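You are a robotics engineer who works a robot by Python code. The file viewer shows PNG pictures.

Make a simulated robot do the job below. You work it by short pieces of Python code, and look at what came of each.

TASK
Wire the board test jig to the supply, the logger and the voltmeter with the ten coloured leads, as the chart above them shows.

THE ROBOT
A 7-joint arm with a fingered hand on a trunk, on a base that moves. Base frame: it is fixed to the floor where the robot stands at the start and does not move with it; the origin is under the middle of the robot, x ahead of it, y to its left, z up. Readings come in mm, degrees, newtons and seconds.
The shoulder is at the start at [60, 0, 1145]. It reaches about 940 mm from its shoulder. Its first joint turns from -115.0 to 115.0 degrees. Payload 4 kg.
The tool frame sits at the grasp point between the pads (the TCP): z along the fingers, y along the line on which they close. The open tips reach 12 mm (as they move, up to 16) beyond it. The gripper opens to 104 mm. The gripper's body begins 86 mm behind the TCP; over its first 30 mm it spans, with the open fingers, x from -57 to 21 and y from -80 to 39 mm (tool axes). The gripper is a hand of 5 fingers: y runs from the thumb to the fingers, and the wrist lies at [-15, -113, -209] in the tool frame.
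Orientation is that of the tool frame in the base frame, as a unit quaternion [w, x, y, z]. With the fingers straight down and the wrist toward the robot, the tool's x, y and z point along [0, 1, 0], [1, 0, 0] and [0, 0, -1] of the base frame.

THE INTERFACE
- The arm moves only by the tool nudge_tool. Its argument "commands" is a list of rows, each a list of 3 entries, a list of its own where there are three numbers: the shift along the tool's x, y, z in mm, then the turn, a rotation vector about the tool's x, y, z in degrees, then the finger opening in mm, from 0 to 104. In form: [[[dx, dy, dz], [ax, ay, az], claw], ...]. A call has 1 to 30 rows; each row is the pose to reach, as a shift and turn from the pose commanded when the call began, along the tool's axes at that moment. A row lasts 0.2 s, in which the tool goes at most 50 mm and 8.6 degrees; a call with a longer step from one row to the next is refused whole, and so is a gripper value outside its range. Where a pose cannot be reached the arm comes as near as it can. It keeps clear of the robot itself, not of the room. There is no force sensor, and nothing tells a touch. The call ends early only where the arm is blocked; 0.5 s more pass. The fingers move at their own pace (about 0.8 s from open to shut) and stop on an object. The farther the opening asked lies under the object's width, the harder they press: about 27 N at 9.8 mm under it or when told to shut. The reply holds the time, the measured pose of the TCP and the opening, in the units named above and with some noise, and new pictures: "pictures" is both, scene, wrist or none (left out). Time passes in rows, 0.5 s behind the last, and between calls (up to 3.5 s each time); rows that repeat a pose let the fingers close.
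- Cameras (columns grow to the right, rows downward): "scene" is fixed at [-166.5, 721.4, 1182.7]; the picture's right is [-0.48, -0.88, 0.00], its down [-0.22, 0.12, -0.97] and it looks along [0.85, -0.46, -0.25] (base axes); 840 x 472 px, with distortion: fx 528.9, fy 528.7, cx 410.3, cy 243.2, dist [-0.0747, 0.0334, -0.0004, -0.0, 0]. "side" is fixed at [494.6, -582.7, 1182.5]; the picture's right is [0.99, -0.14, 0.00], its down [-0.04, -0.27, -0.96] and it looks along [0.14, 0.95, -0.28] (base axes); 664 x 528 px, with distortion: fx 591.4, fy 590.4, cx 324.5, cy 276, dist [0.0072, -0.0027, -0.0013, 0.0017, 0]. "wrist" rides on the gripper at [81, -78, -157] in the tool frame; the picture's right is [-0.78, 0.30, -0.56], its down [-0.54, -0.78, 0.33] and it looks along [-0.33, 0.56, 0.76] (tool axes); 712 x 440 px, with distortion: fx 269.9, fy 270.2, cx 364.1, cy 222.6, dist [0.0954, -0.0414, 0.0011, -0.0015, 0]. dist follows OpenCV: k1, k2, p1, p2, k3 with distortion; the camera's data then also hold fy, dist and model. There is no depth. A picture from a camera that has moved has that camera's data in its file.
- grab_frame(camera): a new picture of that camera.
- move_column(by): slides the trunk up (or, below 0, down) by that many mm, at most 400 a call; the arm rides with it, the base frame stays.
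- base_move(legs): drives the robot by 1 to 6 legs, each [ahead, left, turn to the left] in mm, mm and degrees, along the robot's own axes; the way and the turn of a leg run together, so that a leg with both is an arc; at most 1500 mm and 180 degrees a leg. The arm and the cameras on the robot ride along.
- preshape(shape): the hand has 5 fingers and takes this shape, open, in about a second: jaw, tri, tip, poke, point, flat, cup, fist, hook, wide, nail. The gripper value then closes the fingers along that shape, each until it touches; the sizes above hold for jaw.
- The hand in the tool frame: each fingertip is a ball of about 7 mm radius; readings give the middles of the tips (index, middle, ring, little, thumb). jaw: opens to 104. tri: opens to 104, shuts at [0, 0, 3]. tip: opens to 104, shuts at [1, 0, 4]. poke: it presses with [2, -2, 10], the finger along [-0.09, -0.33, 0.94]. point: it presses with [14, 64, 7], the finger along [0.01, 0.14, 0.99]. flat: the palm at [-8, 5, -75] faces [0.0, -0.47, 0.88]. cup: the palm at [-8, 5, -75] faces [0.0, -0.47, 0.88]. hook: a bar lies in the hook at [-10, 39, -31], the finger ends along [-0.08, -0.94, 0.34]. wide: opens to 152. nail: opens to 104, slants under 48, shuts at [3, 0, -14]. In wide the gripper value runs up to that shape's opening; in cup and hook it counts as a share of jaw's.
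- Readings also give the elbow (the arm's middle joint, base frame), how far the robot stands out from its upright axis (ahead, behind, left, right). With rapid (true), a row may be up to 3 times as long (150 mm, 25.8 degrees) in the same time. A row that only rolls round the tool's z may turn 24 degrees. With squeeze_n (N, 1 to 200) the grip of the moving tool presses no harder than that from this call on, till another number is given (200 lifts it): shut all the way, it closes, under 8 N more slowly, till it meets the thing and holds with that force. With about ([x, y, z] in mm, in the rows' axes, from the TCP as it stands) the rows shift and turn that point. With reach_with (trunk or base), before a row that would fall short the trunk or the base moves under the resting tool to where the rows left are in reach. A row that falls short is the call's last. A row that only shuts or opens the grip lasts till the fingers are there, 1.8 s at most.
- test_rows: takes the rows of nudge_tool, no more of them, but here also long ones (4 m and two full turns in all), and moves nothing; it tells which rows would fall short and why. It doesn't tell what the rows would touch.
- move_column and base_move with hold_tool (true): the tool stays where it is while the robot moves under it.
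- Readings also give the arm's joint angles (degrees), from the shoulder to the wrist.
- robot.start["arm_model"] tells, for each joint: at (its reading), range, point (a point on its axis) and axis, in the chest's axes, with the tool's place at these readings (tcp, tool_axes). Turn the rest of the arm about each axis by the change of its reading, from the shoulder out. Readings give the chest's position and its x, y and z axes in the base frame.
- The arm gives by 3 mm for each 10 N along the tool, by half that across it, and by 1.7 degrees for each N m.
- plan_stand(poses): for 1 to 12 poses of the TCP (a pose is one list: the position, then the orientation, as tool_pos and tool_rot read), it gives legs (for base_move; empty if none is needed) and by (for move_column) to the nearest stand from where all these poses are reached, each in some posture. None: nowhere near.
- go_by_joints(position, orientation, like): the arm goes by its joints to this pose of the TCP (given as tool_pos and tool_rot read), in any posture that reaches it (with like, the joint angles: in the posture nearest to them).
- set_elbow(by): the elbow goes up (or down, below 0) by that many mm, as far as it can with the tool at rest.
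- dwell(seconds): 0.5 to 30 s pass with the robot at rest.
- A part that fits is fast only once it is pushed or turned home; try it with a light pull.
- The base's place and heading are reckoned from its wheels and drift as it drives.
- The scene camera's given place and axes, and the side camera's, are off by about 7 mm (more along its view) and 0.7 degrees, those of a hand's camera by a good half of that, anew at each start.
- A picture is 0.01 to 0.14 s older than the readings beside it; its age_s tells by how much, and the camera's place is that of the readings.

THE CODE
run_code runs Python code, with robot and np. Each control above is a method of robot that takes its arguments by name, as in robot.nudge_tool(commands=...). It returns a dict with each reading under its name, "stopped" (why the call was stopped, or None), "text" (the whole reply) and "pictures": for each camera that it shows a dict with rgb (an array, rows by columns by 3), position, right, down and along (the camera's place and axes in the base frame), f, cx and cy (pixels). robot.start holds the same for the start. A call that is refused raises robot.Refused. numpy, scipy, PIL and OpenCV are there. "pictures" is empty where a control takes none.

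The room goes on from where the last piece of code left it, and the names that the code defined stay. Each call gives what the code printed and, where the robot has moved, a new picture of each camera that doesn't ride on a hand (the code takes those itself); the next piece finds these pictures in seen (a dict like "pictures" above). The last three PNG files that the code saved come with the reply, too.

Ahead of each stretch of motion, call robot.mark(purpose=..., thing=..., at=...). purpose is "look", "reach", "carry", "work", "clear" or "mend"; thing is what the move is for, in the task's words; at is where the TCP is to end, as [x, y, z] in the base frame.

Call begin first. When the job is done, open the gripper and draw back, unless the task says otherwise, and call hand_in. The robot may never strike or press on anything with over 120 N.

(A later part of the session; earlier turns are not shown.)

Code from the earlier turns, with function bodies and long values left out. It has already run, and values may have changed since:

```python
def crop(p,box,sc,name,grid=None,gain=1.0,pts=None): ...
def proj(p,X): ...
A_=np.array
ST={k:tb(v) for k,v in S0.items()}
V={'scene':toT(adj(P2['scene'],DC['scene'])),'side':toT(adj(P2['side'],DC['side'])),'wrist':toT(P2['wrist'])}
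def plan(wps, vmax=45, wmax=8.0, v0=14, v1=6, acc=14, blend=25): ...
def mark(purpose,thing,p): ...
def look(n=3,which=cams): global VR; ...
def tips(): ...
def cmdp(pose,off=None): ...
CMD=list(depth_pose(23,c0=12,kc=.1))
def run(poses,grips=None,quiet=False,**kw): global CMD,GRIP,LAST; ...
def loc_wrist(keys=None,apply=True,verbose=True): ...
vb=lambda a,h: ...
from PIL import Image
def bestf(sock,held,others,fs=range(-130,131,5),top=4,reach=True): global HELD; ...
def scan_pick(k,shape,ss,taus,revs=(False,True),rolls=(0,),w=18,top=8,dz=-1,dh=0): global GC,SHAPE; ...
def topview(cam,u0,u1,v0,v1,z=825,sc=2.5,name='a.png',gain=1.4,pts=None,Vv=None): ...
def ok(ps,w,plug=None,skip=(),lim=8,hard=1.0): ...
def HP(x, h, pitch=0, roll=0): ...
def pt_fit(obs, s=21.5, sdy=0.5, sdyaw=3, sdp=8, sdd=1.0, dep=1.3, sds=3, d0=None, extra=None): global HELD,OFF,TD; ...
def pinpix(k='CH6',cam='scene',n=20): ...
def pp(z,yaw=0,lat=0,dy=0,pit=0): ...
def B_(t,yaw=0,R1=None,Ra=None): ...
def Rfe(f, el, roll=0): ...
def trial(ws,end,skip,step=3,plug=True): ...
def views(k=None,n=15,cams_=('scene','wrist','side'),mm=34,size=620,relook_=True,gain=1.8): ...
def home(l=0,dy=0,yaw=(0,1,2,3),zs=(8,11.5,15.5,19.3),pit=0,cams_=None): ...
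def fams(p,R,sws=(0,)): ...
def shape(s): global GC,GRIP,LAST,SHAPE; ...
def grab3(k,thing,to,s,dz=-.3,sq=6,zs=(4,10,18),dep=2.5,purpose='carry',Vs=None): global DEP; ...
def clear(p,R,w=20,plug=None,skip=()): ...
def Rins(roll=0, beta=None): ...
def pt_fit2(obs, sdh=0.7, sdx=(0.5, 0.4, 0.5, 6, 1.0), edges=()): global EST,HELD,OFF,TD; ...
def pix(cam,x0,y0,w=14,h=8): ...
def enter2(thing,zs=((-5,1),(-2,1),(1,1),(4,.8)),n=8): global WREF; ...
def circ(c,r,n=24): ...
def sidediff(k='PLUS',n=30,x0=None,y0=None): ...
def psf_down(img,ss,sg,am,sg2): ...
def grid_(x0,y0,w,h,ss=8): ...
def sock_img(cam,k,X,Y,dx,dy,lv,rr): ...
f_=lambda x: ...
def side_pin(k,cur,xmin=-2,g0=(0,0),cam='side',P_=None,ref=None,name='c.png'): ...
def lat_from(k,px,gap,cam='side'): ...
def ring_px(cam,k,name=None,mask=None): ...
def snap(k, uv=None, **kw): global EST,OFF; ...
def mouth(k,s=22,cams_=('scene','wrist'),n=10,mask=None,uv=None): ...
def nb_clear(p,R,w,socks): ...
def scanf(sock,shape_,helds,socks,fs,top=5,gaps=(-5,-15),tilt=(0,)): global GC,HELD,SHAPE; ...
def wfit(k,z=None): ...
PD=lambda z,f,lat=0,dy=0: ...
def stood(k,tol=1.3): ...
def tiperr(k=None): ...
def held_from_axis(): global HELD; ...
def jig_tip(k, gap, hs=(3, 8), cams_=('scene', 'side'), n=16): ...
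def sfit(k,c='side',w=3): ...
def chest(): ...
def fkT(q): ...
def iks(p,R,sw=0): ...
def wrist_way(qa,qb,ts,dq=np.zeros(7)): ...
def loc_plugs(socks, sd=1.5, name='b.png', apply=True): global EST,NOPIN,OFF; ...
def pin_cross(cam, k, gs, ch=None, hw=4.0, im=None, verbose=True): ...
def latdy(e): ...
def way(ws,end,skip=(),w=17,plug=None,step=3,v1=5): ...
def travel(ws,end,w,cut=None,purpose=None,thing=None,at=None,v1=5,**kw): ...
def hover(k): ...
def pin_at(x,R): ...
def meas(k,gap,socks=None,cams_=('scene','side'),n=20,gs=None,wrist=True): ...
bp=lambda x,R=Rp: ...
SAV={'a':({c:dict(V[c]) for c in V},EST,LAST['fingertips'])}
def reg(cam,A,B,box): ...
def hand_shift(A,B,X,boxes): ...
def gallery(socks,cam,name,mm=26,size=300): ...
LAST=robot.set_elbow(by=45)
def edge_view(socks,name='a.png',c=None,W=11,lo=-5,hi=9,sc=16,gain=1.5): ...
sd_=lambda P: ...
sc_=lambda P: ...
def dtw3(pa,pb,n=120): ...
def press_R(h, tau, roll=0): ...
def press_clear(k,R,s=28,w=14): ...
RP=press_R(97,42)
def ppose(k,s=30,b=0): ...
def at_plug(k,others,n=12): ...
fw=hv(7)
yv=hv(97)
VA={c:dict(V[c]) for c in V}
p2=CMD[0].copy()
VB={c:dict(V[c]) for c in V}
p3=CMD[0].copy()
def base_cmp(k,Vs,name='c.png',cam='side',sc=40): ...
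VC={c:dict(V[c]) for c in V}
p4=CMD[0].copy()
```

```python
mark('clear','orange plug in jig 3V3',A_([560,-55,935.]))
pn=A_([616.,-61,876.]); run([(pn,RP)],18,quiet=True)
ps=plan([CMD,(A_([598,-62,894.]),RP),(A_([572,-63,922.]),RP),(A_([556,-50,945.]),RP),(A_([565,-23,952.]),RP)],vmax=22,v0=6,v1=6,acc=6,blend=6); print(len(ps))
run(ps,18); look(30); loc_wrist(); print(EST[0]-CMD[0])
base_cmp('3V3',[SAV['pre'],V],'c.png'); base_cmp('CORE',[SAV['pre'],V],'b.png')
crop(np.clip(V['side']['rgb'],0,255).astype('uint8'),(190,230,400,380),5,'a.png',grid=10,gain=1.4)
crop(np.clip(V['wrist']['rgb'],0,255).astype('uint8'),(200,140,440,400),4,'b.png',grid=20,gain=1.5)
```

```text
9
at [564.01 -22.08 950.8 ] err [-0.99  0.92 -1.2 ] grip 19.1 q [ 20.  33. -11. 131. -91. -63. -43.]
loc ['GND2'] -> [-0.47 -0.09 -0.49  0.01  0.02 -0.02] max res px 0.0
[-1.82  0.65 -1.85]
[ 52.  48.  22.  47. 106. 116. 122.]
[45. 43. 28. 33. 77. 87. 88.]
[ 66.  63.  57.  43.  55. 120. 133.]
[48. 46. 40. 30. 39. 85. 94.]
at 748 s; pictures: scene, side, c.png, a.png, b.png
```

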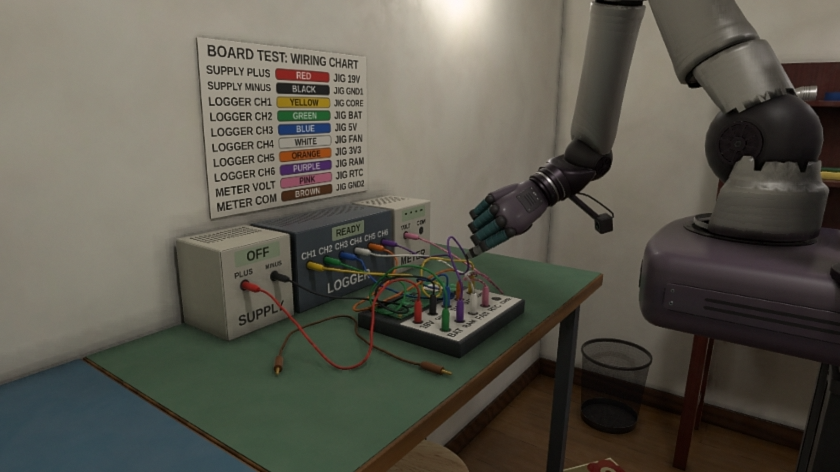

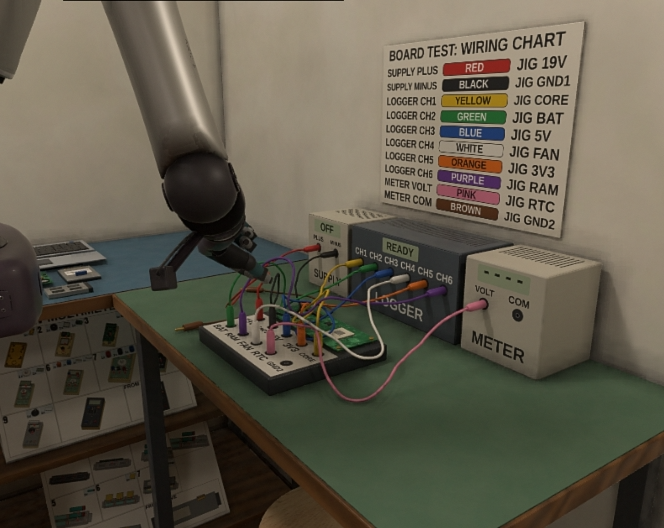

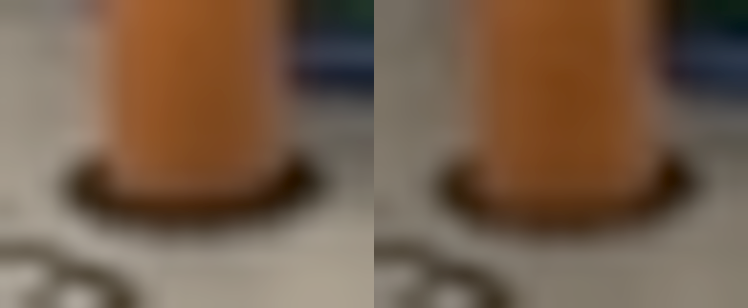

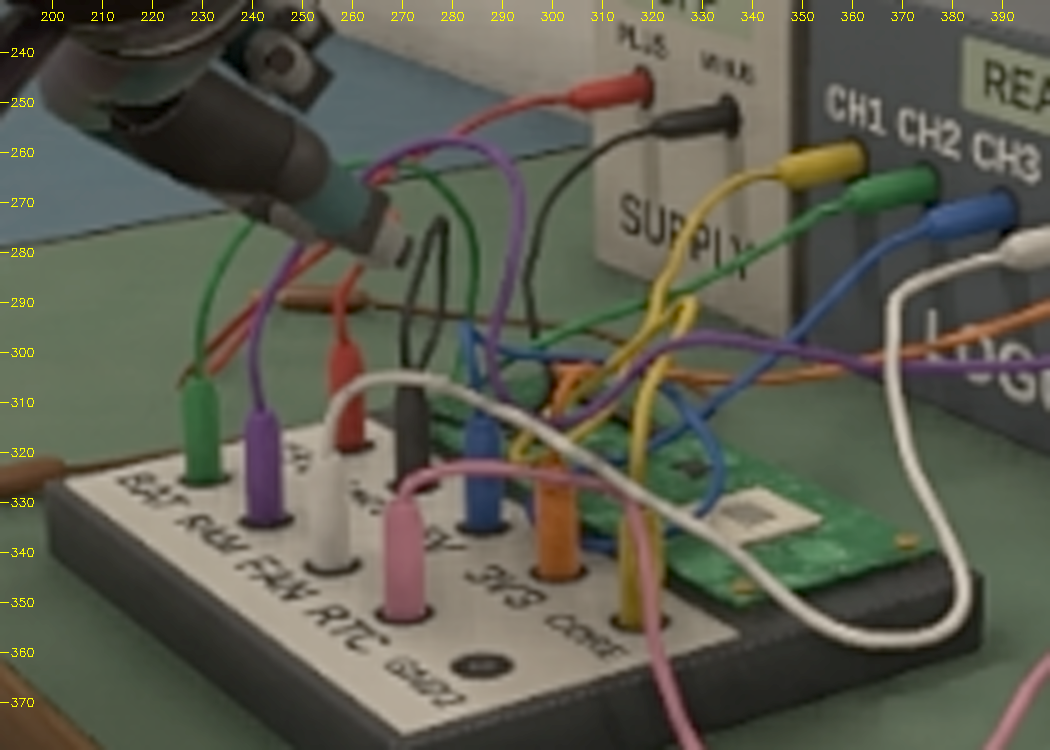

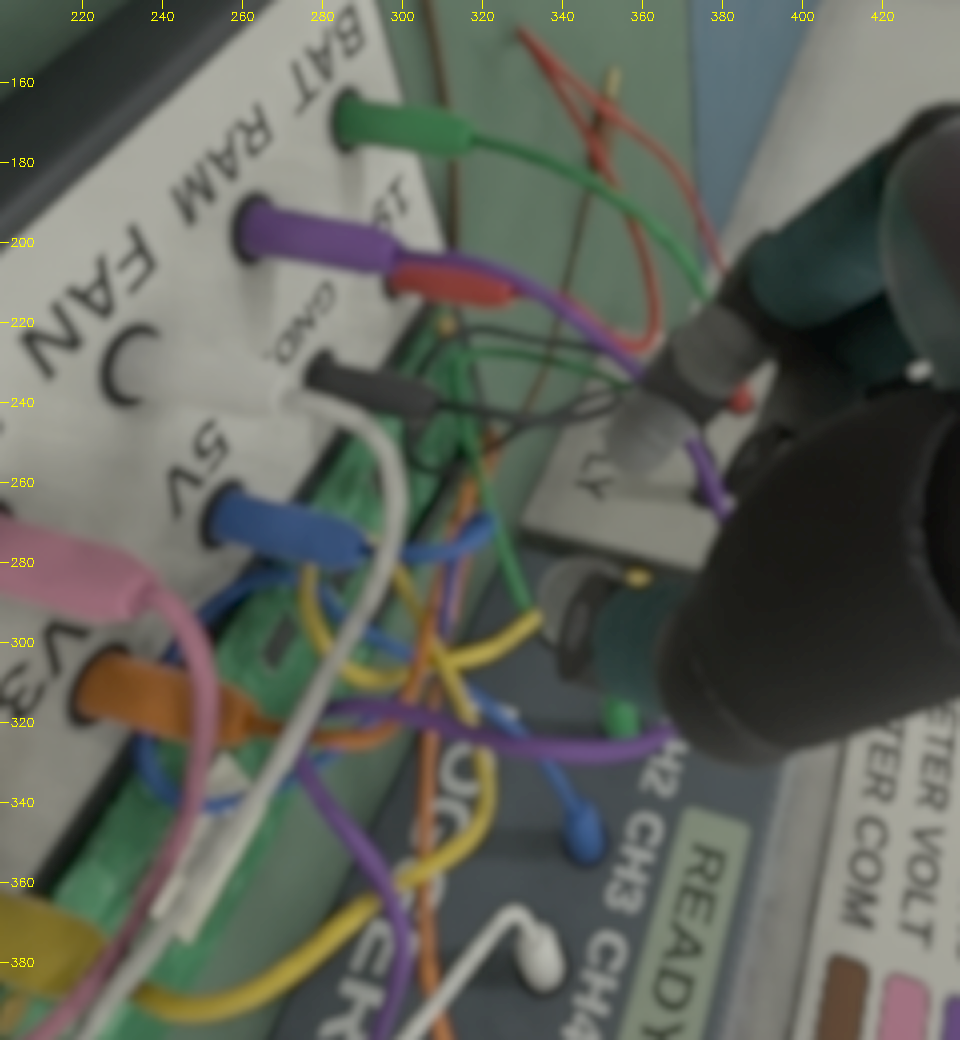

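```python
OFF=A_([-3.8,0,-1.8]); g=cmdp((ppose('5V',30)[0]-yv*.8,RP)); mark('reach','blue plug in jig 5V, not yet fully home',ppose('5V')[0])
ps=plan([CMD,(A_([592,-20.5,924.]),RP),(A_([606,-19,896.]),RP),g],vmax=16,v0=8,v1=3,acc=4,blend=4); print(len(ps))
run(ps,18); at_plug('5V',['RTC','BAT','3V3'],20)
crop(np.clip(V['wrist']['rgb'],0,255).astype('uint8'),(250,170,420,370),5,'c.png',grid=10,gain=1.8,pts=proj(V['wrist'],tips()))
```

```text
9
at [613.4  -18.89 878.8 ] err [-0.62 -1.23 -0.99] grip 19.1 q [ 19.  49.  -7. 121. -82. -62. -49.]
RTC seen off by [ 0.49 -0.16 -0.03]
BAT seen off by [ 0.31 -0.1  -1.68]
3V3 seen off by [ 0.33 -0.09 -0.12]
hand shift [-0.71 -0.05  0.77] res [array([0.25, 0.04, 0.46]), array([-0.38, -0.1 , -0.93]), array([0.15, 0.06, 0.43])]
tips: height [30.  30.1] past axis [1.9 2.4] y [ 15.3 -17.9] est-cmd [-2.2 -0.7 -1.4]
at 750 s; pictures: scene, side, b.png, a.png, c.png
```

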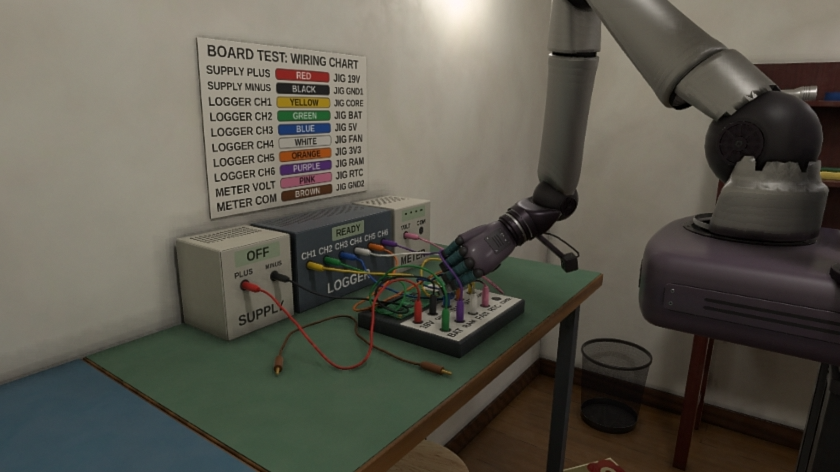

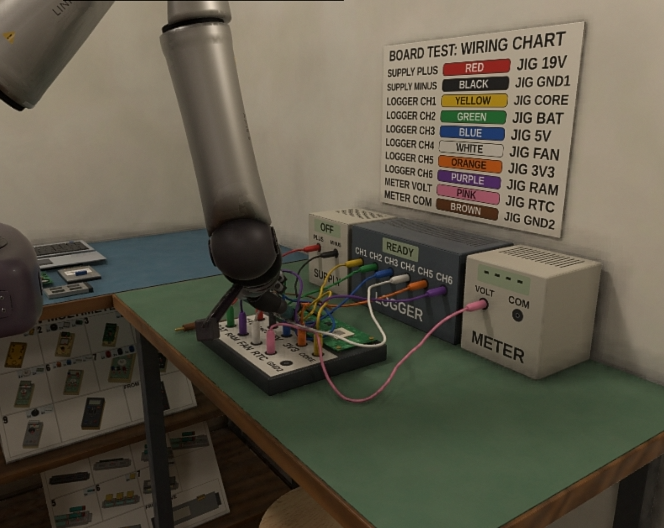

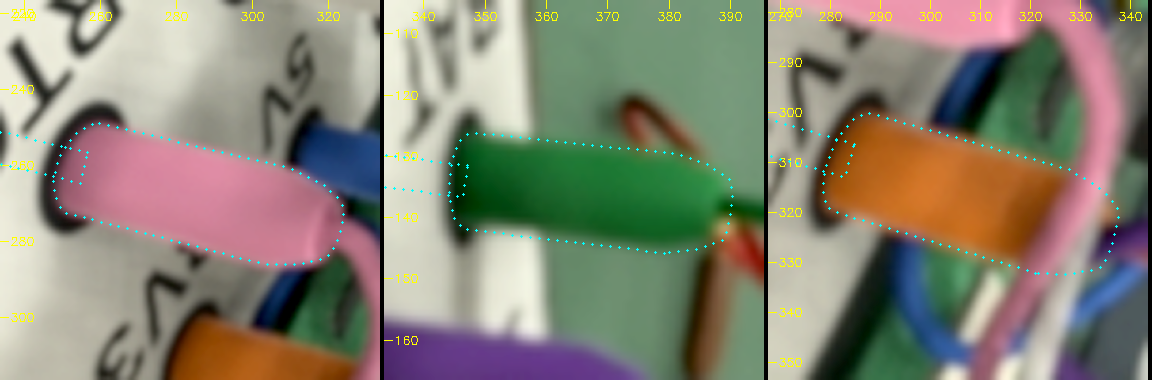

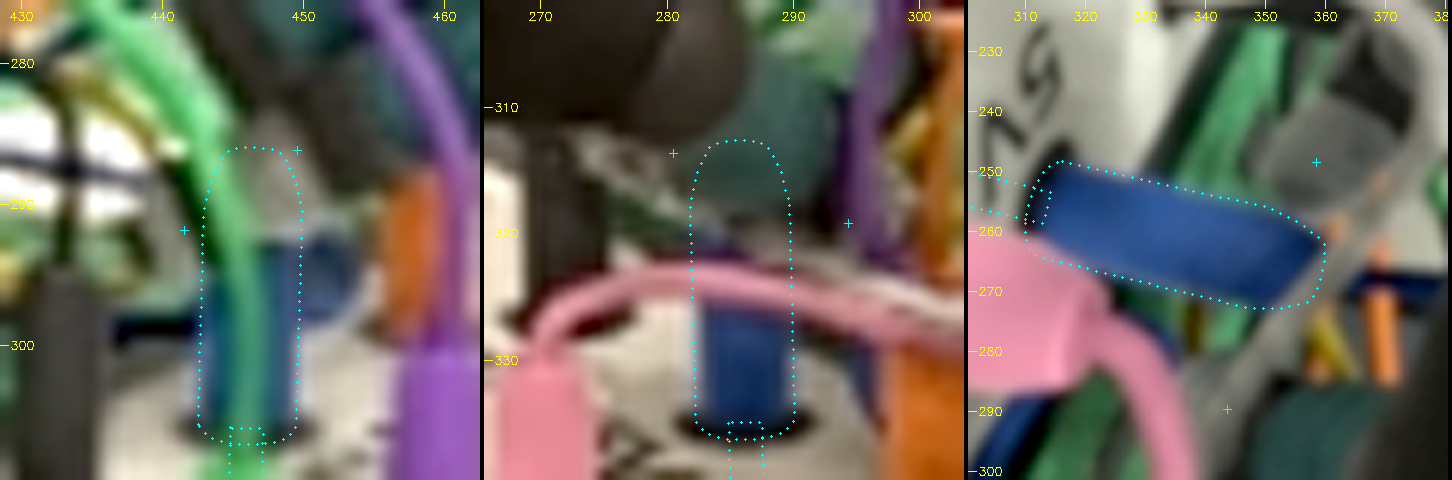

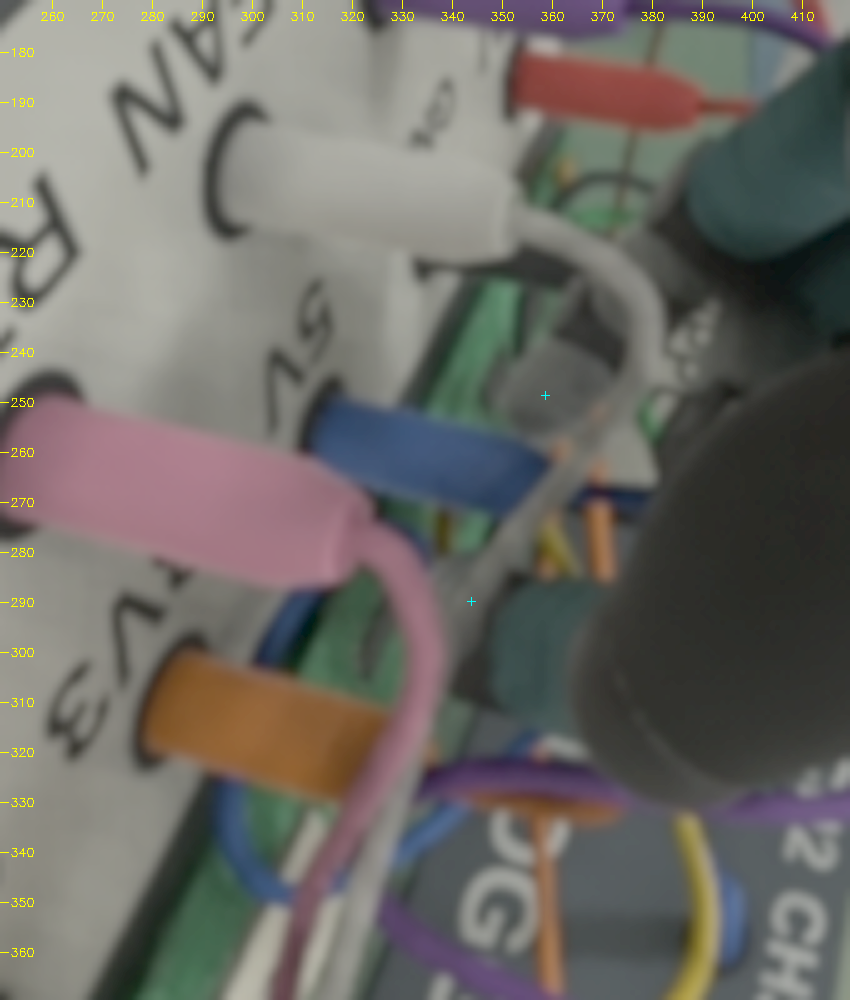

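```python
VA={c:dict(V[c]) for c in V}
mark('work','press the blue plug home in jig 5V',ppose('5V',24)[0])
def press_home(df,dy,dz=0,depth=10):
    p=CMD[0]+fw*df+yv*dy+[0,0,dz]
    run([(p,RP),(p,RP)],[18,0],squeeze_n=10,quiet=True)
    run([(p+fw*2.2*t+[0,0,-depth*t],RP) for t in (.35,.7,1.)],0,squeeze_n=27); print(A_(LAST['fingertips'])[[0,4]]); return p
pn=press_home(-2.3,.3,-.5)
at_plug('5V',['RTC','BAT','3V3'],20); edge_view(['5V','3V3','RTC'],'b.png',hi=38,sc=14); base_cmp('5V',[SAV['pre'],VA,V])
```

```text
at [611.31 -15.87 874.3 ] err [-2.58  1.51  5.01] grip 0.8 q [ 19.  50.  -7. 121. -82. -62. -50.]
[[ 0.9 10.   4.7]
 [-3.5 -9.4  3.8]]
RTC seen off by [ 0.39 -0.09 -0.07]
BAT seen off by [ 0.28 -0.02 -1.82]
3V3 seen off by [ 0.16 -0.09 -0.25]
hand shift [-0.66 -0.11  0.87] res [array([0.25, 0.07, 0.53]), array([-0.36, -0.09, -0.96]), array([0.13, 0.03, 0.39])]
tips: height [23.8 27.5] past axis [0.5 2.7] y [10.4 -9.1] est-cmd [-3.9  0.3  4.2]
[ 38.  33.  28.  22.  57. 111. 112.]
[25. 21. 18. 12. 36. 75. 76.]
[29. 24. 21. 13. 35. 71. 75.]
at 753 s; pictures: scene, side, a.png, b.png, c.png
```

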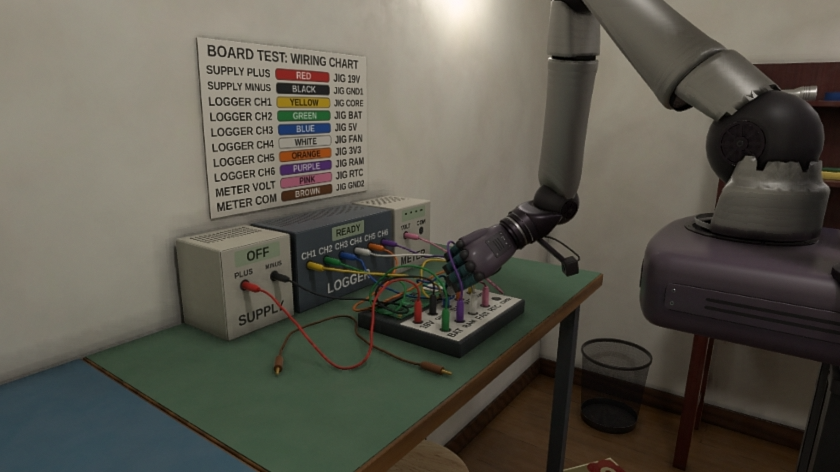

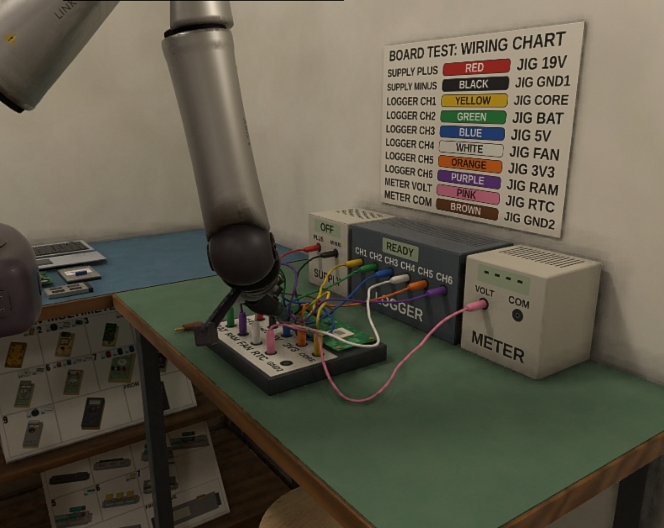

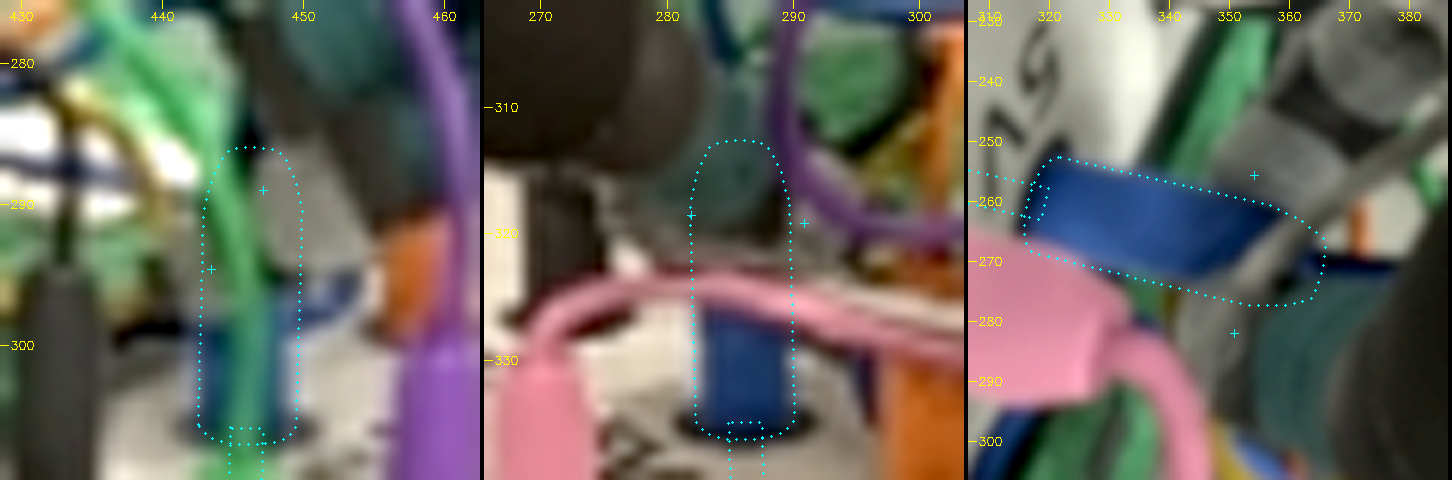

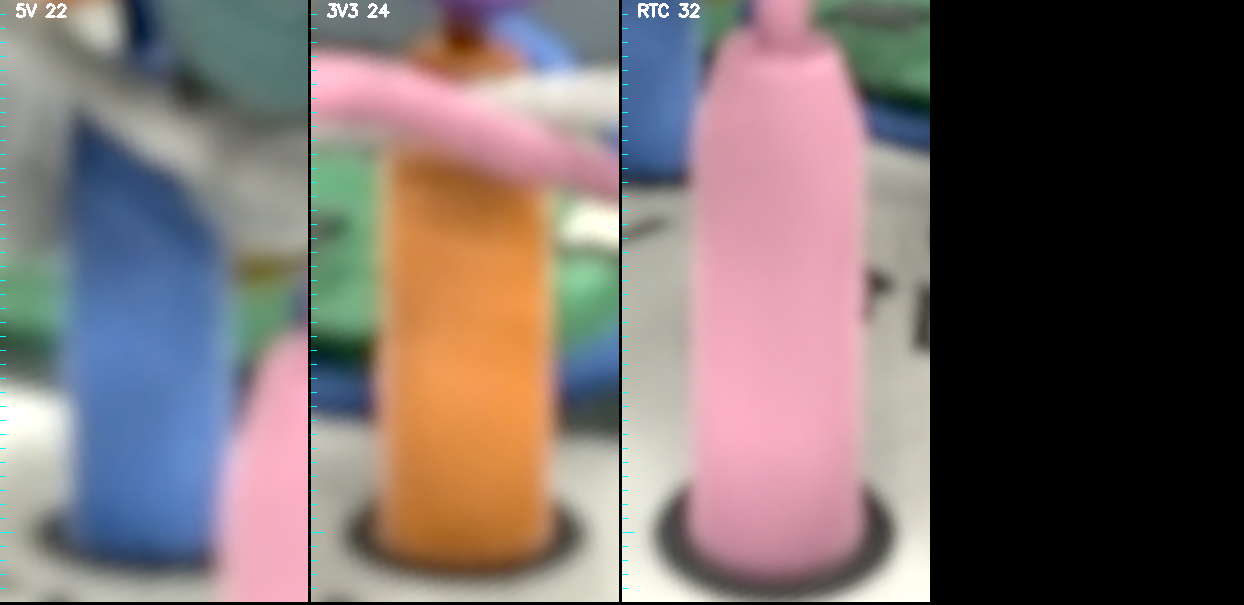

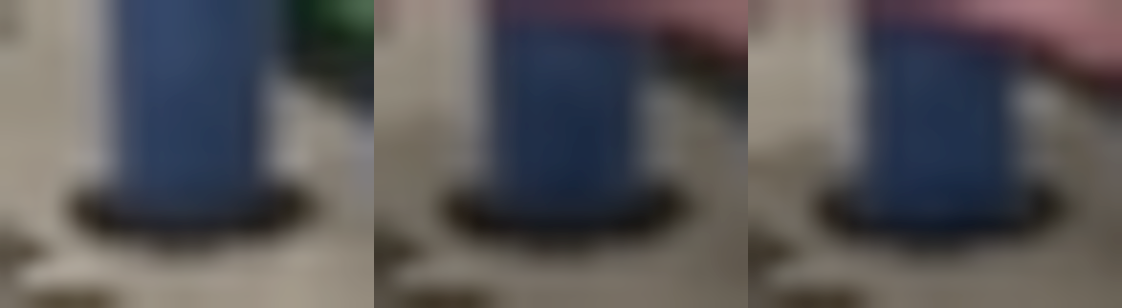

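```python
VB={c:dict(V[c]) for c in V}
run([(CMD[0]+fw*.5+[0,0,-2.3],RP)],0,squeeze_n=27); print(A_(LAST['fingertips'])[[0,4]])
at_plug('5V',['RTC','BAT','3V3'],30); edge_view(['5V','3V3','RTC'],'b.png',hi=12,sc=20); base_cmp('5V',[SAV['pre'],VA,VB,V])
def base_prof(k,Vs,f,cam='side'):
    uv=proj(Vs[0][cam],ST[k])[0]; x0,y0=int(round(uv[0])),int(round(uv[1]))
    for v in Vs:
        pr=f(v[cam]['rgb'][y0-3:y0+6,x0-1:x0+2].astype(float)).mean(1); pr=(pr-pr[-1])/(pr[:2].mean()-pr[-1]); print(pr.round(2),'edge %.2f'%pr.sum())
base_prof('5V',[SAV['pre'],VA,VB,V],lambda a:a[...,2]-.83*a[...,0])
```

```text
at [611.54 -15.87 874.  ] err [-2.85  1.45  7.01] grip 0.8 q [ 19.  51.  -7. 120. -81. -62. -50.]
[[ 0.9 10.   4.7]
 [-4.1 -9.8  3.9]]
loc: none
RTC seen off by [ 0.36  0.   -0.26]
BAT seen off by [ 0.82  0.13 -0.47]
3V3 seen off by [0.68 0.49 1.21]
hand shift [-0.9  -0.35 -0.03] res [array([-0.18, -0.15, -0.49]), array([-0.04, -0.14, -0.52]), array([0.26, 0.31, 1.01])]
tips: height [23.2 27.4] past axis [1.3 4. ] y [10.9 -9. ] est-cmd [-3.7  0.9  6. ]
[ 38.  33.  28.  22.  57. 111. 112.]
[25. 21. 18. 12. 36. 75. 76.]
[29. 24. 21. 13. 35. 71. 75.]
[30. 25. 21. 13. 35. 71. 75.]
[1.02 0.98 0.83 0.55 0.2  0.06 0.09 0.01 0.  ] edge 3.74
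[1.02 0.98 0.85 0.57 0.24 0.09 0.11 0.04 0.  ] edge 3.89
[1.01 0.99 0.91 0.71 0.38 0.16 0.12 0.04 0.  ] edge 4.33
[1.01 0.99 0.9  0.72 0.38 0.17 0.11 0.03 0.  ] edge 4.31
at 754 s; pictures: scene, side, a.png, b.png, c.png
```

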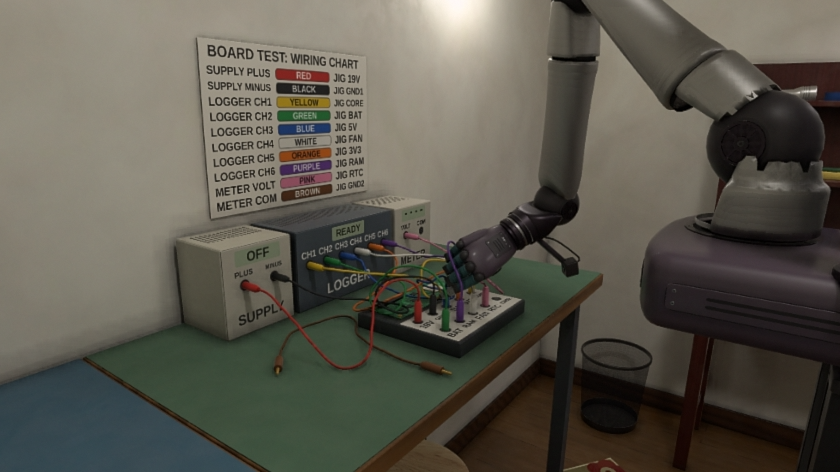

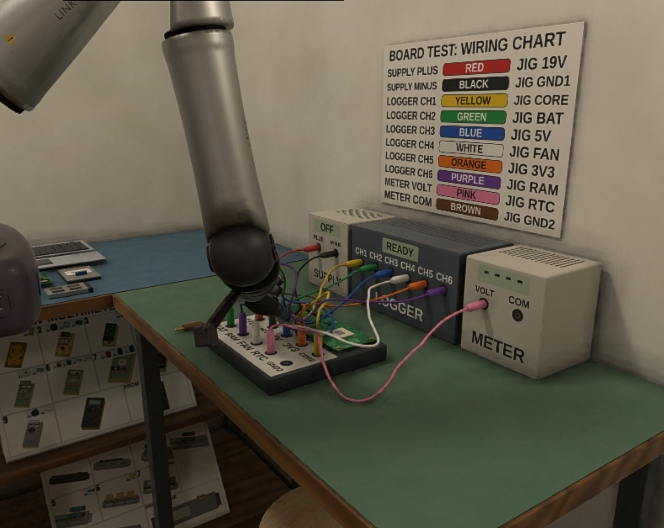

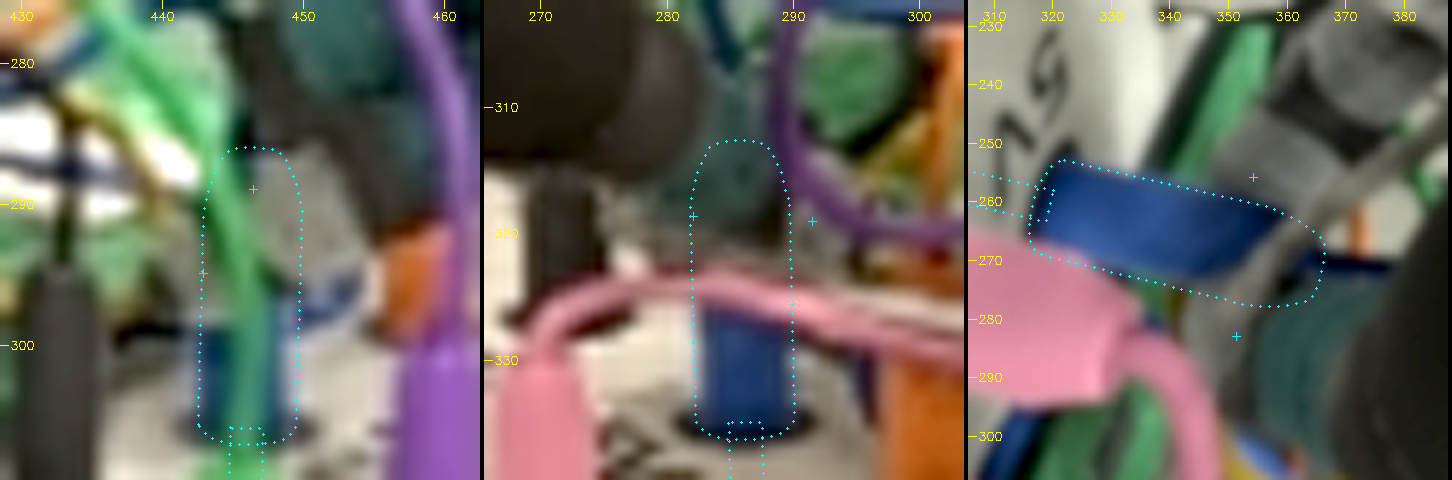

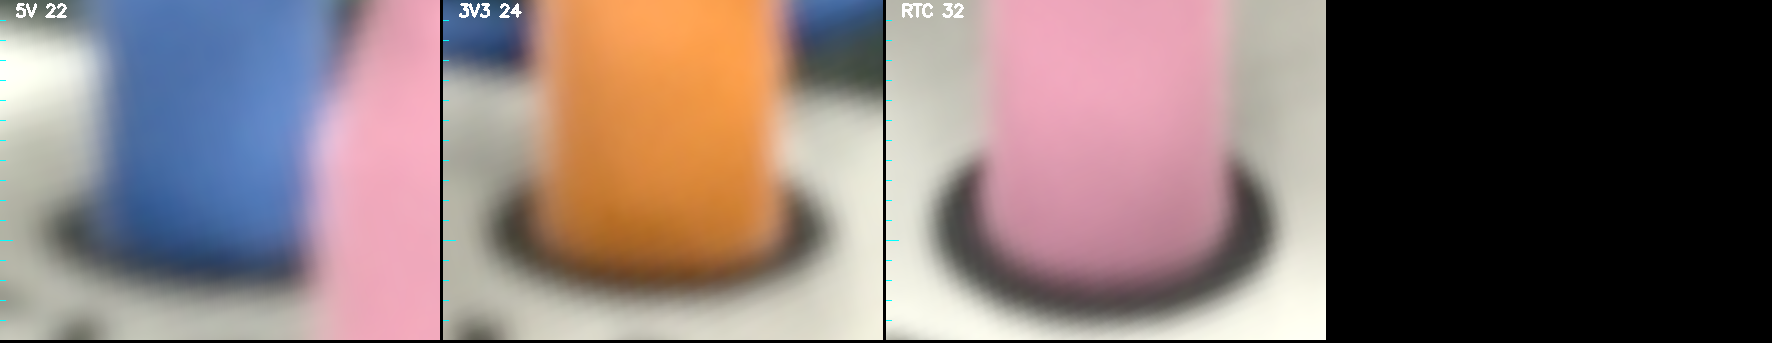

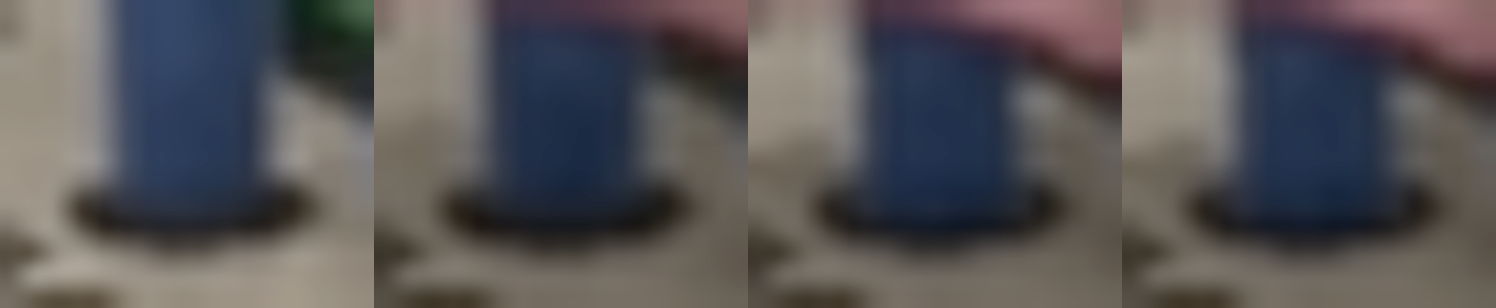

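```python
mark('clear','blue plug in jig 5V',A_([590,-20,922.]))
run([(pn+[0,0,-3],RP)],18,quiet=True)
OFF=A_([-1.6,-.2,-1.5]); g=cmdp((ppose('FAN',30)[0]-yv*.6,RP)); mark('reach','white plug in jig FAN, not yet fully home',ppose('FAN')[0])
ps=plan([CMD,(A_([604,-19,896.]),RP),(A_([588,-20,924.]),RP),(A_([560,-20,926.]),RP),(A_([547,-19.5,902.]),RP),g],vmax=18,v0=6,v1=3,acc=5,blend=6); print(len(ps))
run(ps,18); at_plug('FAN',['RTC','BAT','3V3'],20)
crop(np.clip(V['wrist']['rgb'],0,255).astype('uint8'),(250,170,420,370),5,'c.png',grid=10,gain=1.8,pts=proj(V['wrist'],tips()))
base_prof('5V',[SAV['pre'],V],lambda a:a[...,2]-.83*a[...,0])
```

```text
11
at [559.01 -17.97 879.6 ] err [-0.76 -0.88  0.11] grip 20.7 q [ 22.  48.  -9. 129. -82. -64. -57.]
RTC seen off by [ 0.42 -0.21 -0.21]
BAT seen off by [ 0.34 -0.23 -1.11]
3V3 seen off by [ 0.45 -0.07 -0.01]
hand shift [-0.55  0.11  0.49] res [array([ 0.09, -0.03,  0.19]), array([-0.17, -0.08, -0.64]), array([0.1 , 0.1 , 0.42])]
tips: height [30.4 29.1] past axis [-0.  -2.3] y [ 15.5 -17.6] est-cmd [-2.3 -0.7 -0.5]
[1.02 0.98 0.83 0.55 0.2  0.06 0.09 0.01 0.  ] edge 3.74
[1.02 0.98 0.91 0.73 0.4  0.18 0.14 0.04 0.  ] edge 4.41
at 757 s; pictures: scene, side, b.png, a.png, c.png
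```

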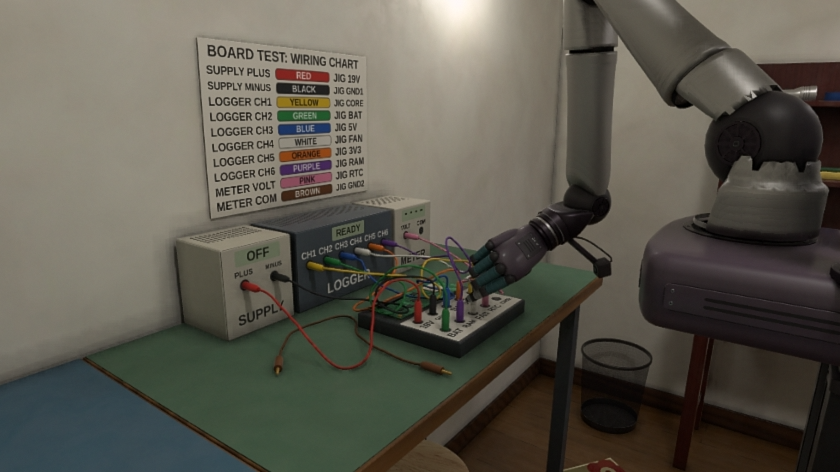

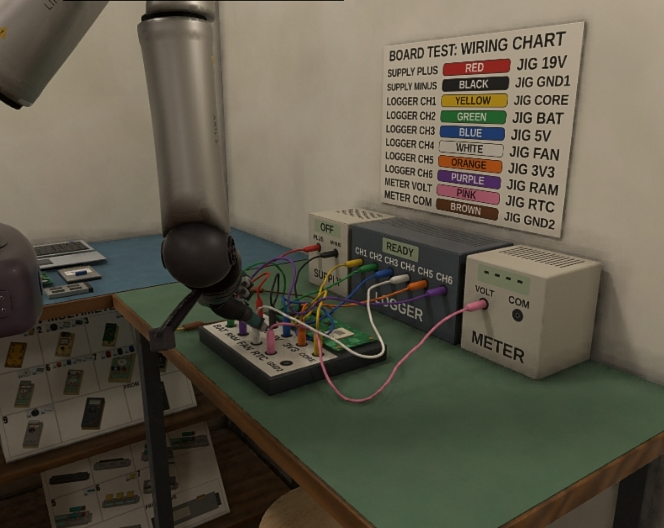

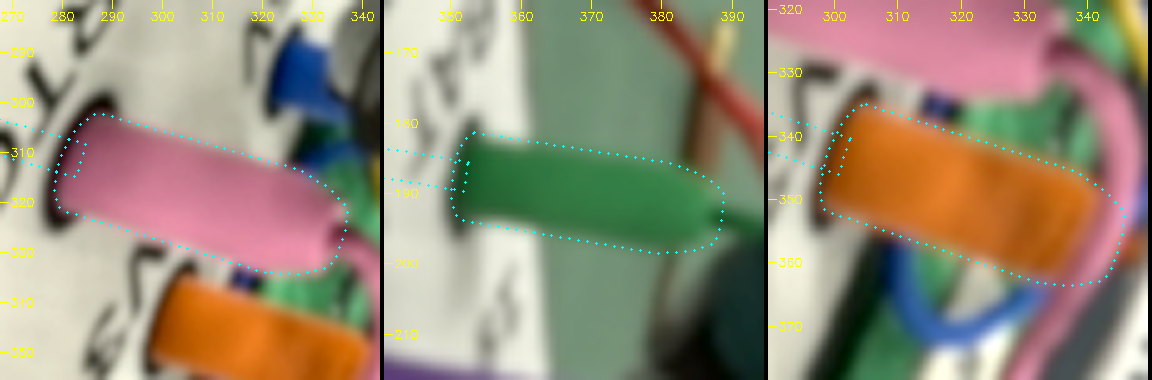

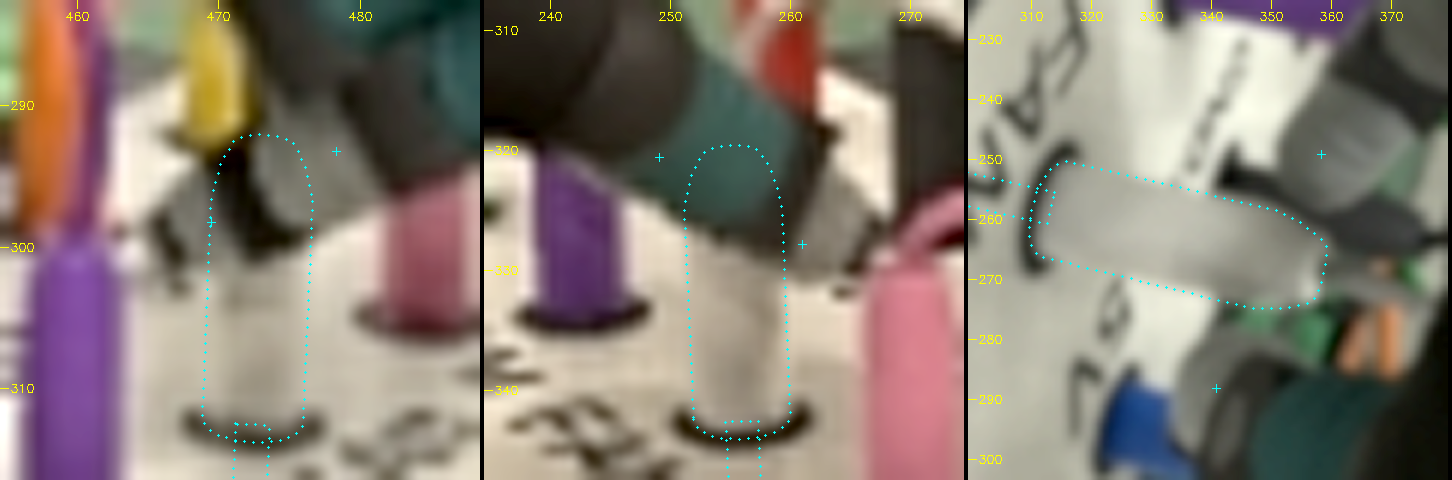

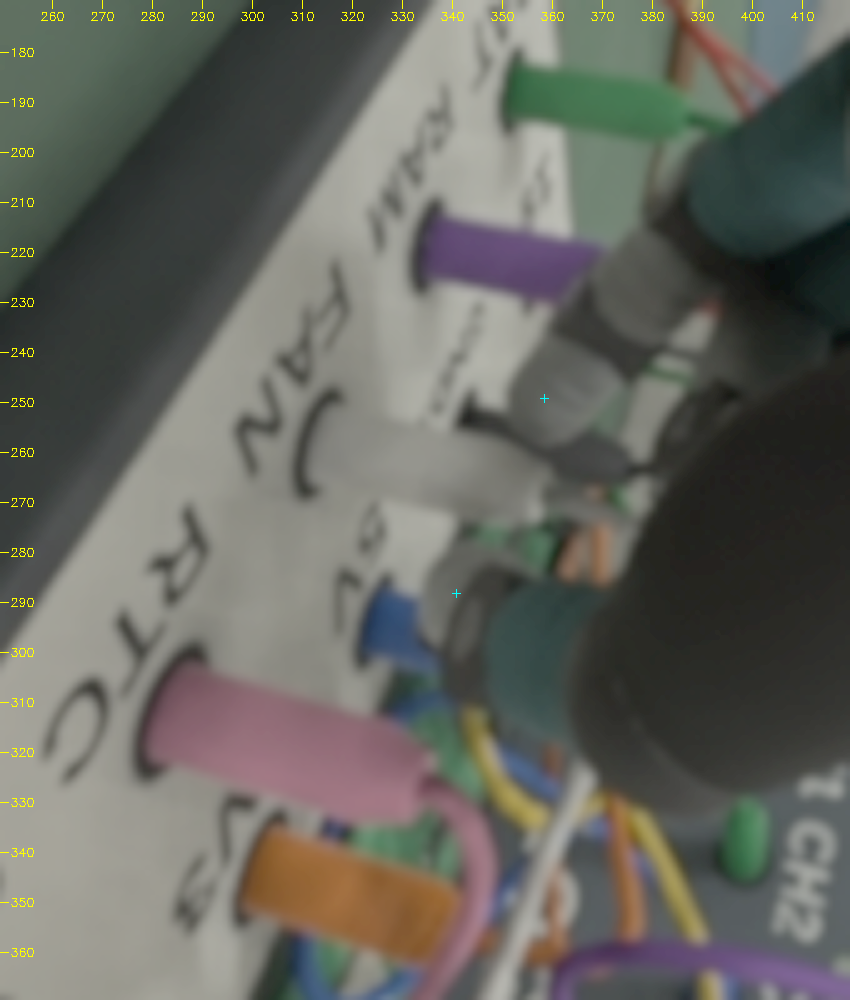

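```python
VA={c:dict(V[c]) for c in V}
mark('work','press the white plug home in jig FAN',ppose('FAN',24)[0])
pn=press_home(.4,.1,0,depth=11.5)
at_plug('FAN',['RTC','BAT','3V3'],30); edge_view(['FAN','RAM','RTC'],'b.png',hi=12,sc=20); base_cmp('FAN',[SAV['pre'],VA,V])
edge_view(['FAN','RAM','RTC'],'a.png',c=VA['wrist'],hi=12,sc=20)
```

```text
at [560.78 -16.39 874.2 ] err [-1.56  0.29  6.21] grip 8.7 q [ 22.  50.  -9. 128. -82. -64. -58.]
[[  0.7  10.2   2.7]
 [ -1.3 -10.7   2. ]]
RTC seen off by [ 0.51 -0.21 -0.21]
BAT seen off by [ 0.44 -0.39 -1.48]
3V3 seen off by [ 0.49 -0.14 -0.31]
hand shift [-0.82  0.08  0.78] res [array([0.14, 0.03, 0.4 ]), array([-0.19, -0.09, -0.78]), array([0.08, 0.05, 0.35])]
tips: height [26.  27.9] past axis [0.6 1.4] y [ 10.2 -10.7] est-cmd [-2.9 -0.4  6.3]
[ 86.  83.  67.  22.  66. 121. 121.]
[72. 72. 62. 16. 46. 85. 84.]
[76. 74. 71. 30. 52. 88. 86.]
at 760 s; pictures: scene, side, b.png, c.png, a.png
```

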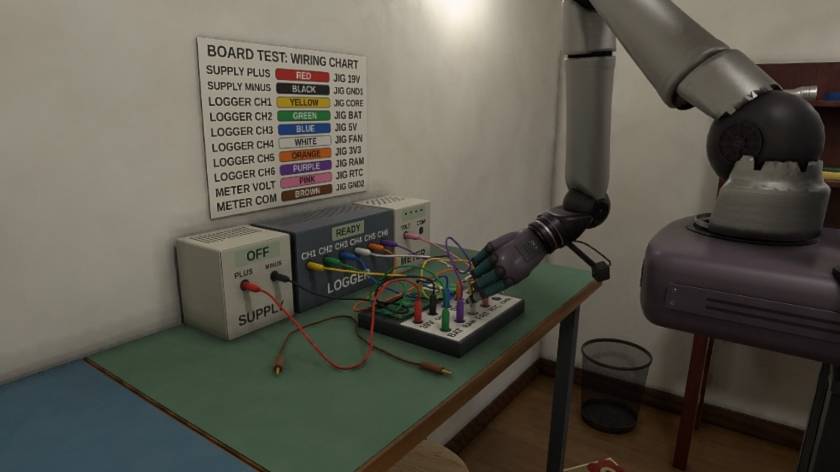

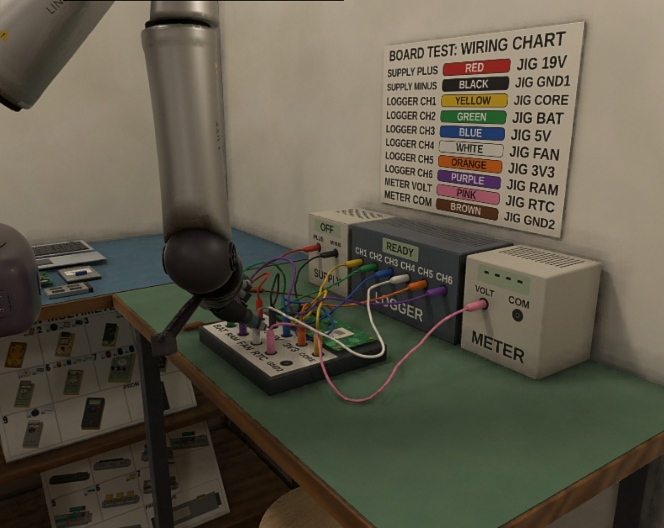

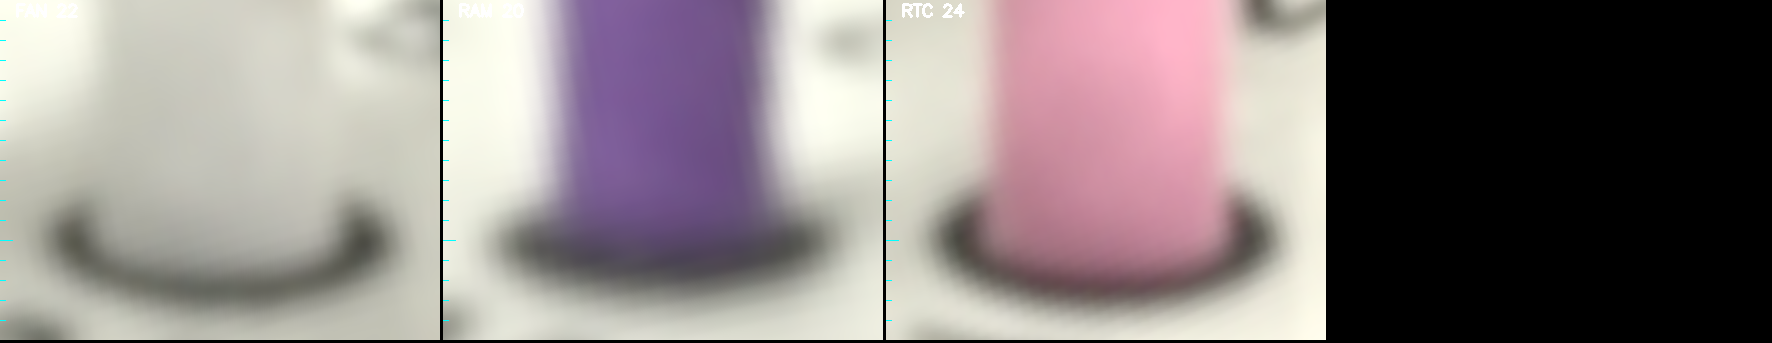

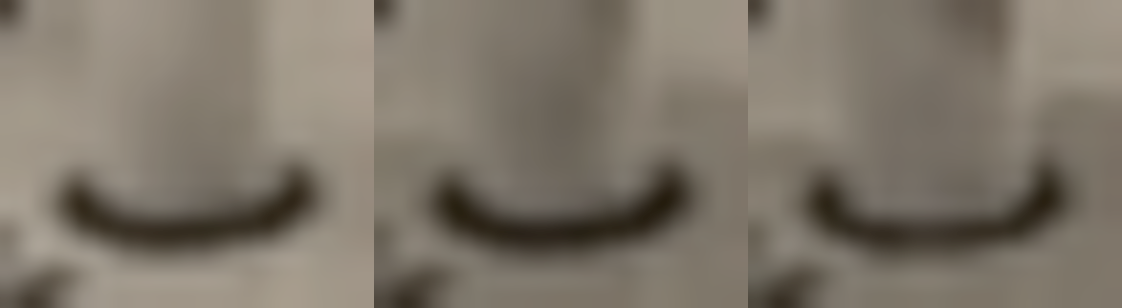

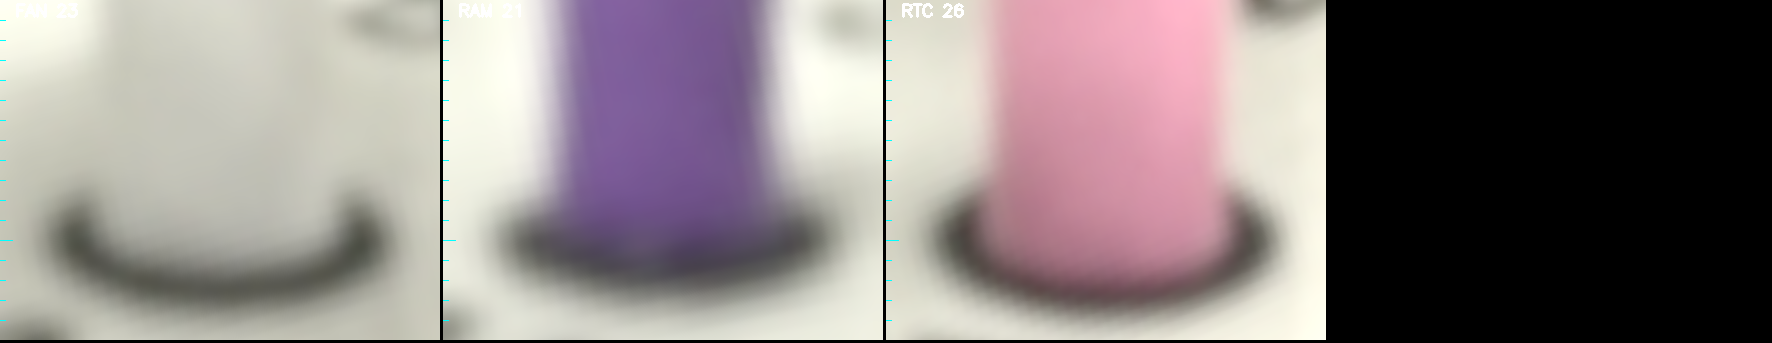

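```python
mark('clear','white plug in jig FAN',A_([538,-19,898.]))
run([(pn+[0,0,-3],RP)],18,quiet=True)
OFF=A_([-2.4,-.5,-.8]); g=cmdp((ppose('RAM',30.5)[0]-yv*.6,RP)); mark('reach','purple plug in jig RAM, not yet fully home',ppose('RAM')[0])
ps=plan([CMD,(A_([537,-20,896.]),RP),(A_([535,22.5,899.]),RP),g],vmax=18,v0=7,v1=3,acc=5,blend=5); print(len(ps))
run(ps,18); at_plug('RAM',['RTC','BAT','3V3'],20)
crop(np.clip(V['wrist']['rgb'],0,255).astype('uint8'),(250,170,420,370),5,'c.png',grid=10,gain=1.8,pts=proj(V['wrist'],tips()))
```

```text
9
at [561.    27.22 878.9 ] err [ 0.29  1.05 -0.39] grip 18.4 q [ 17.  48.  -5. 132. -74. -61. -60.]
loc: none
RTC seen off by [ 0.22  0.97 -0.08]
BAT seen off by [0.26 0.47 0.  ]
3V3 seen off by [0.02 0.97 1.02]
hand shift [-0.68 -0.93 -0.13] res [array([-0.14,  0.06, -0.34]), array([-0.02, -0.11, -0.29]), array([0.19, 0.09, 0.63])]
tips: height [30.2 31.7] past axis [1.8 2.2] y [ 16.1 -15.3] est-cmd [-1.2  0.1 -0.7]
at 763 s; pictures: scene, side, b.png, a.png, c.png
```

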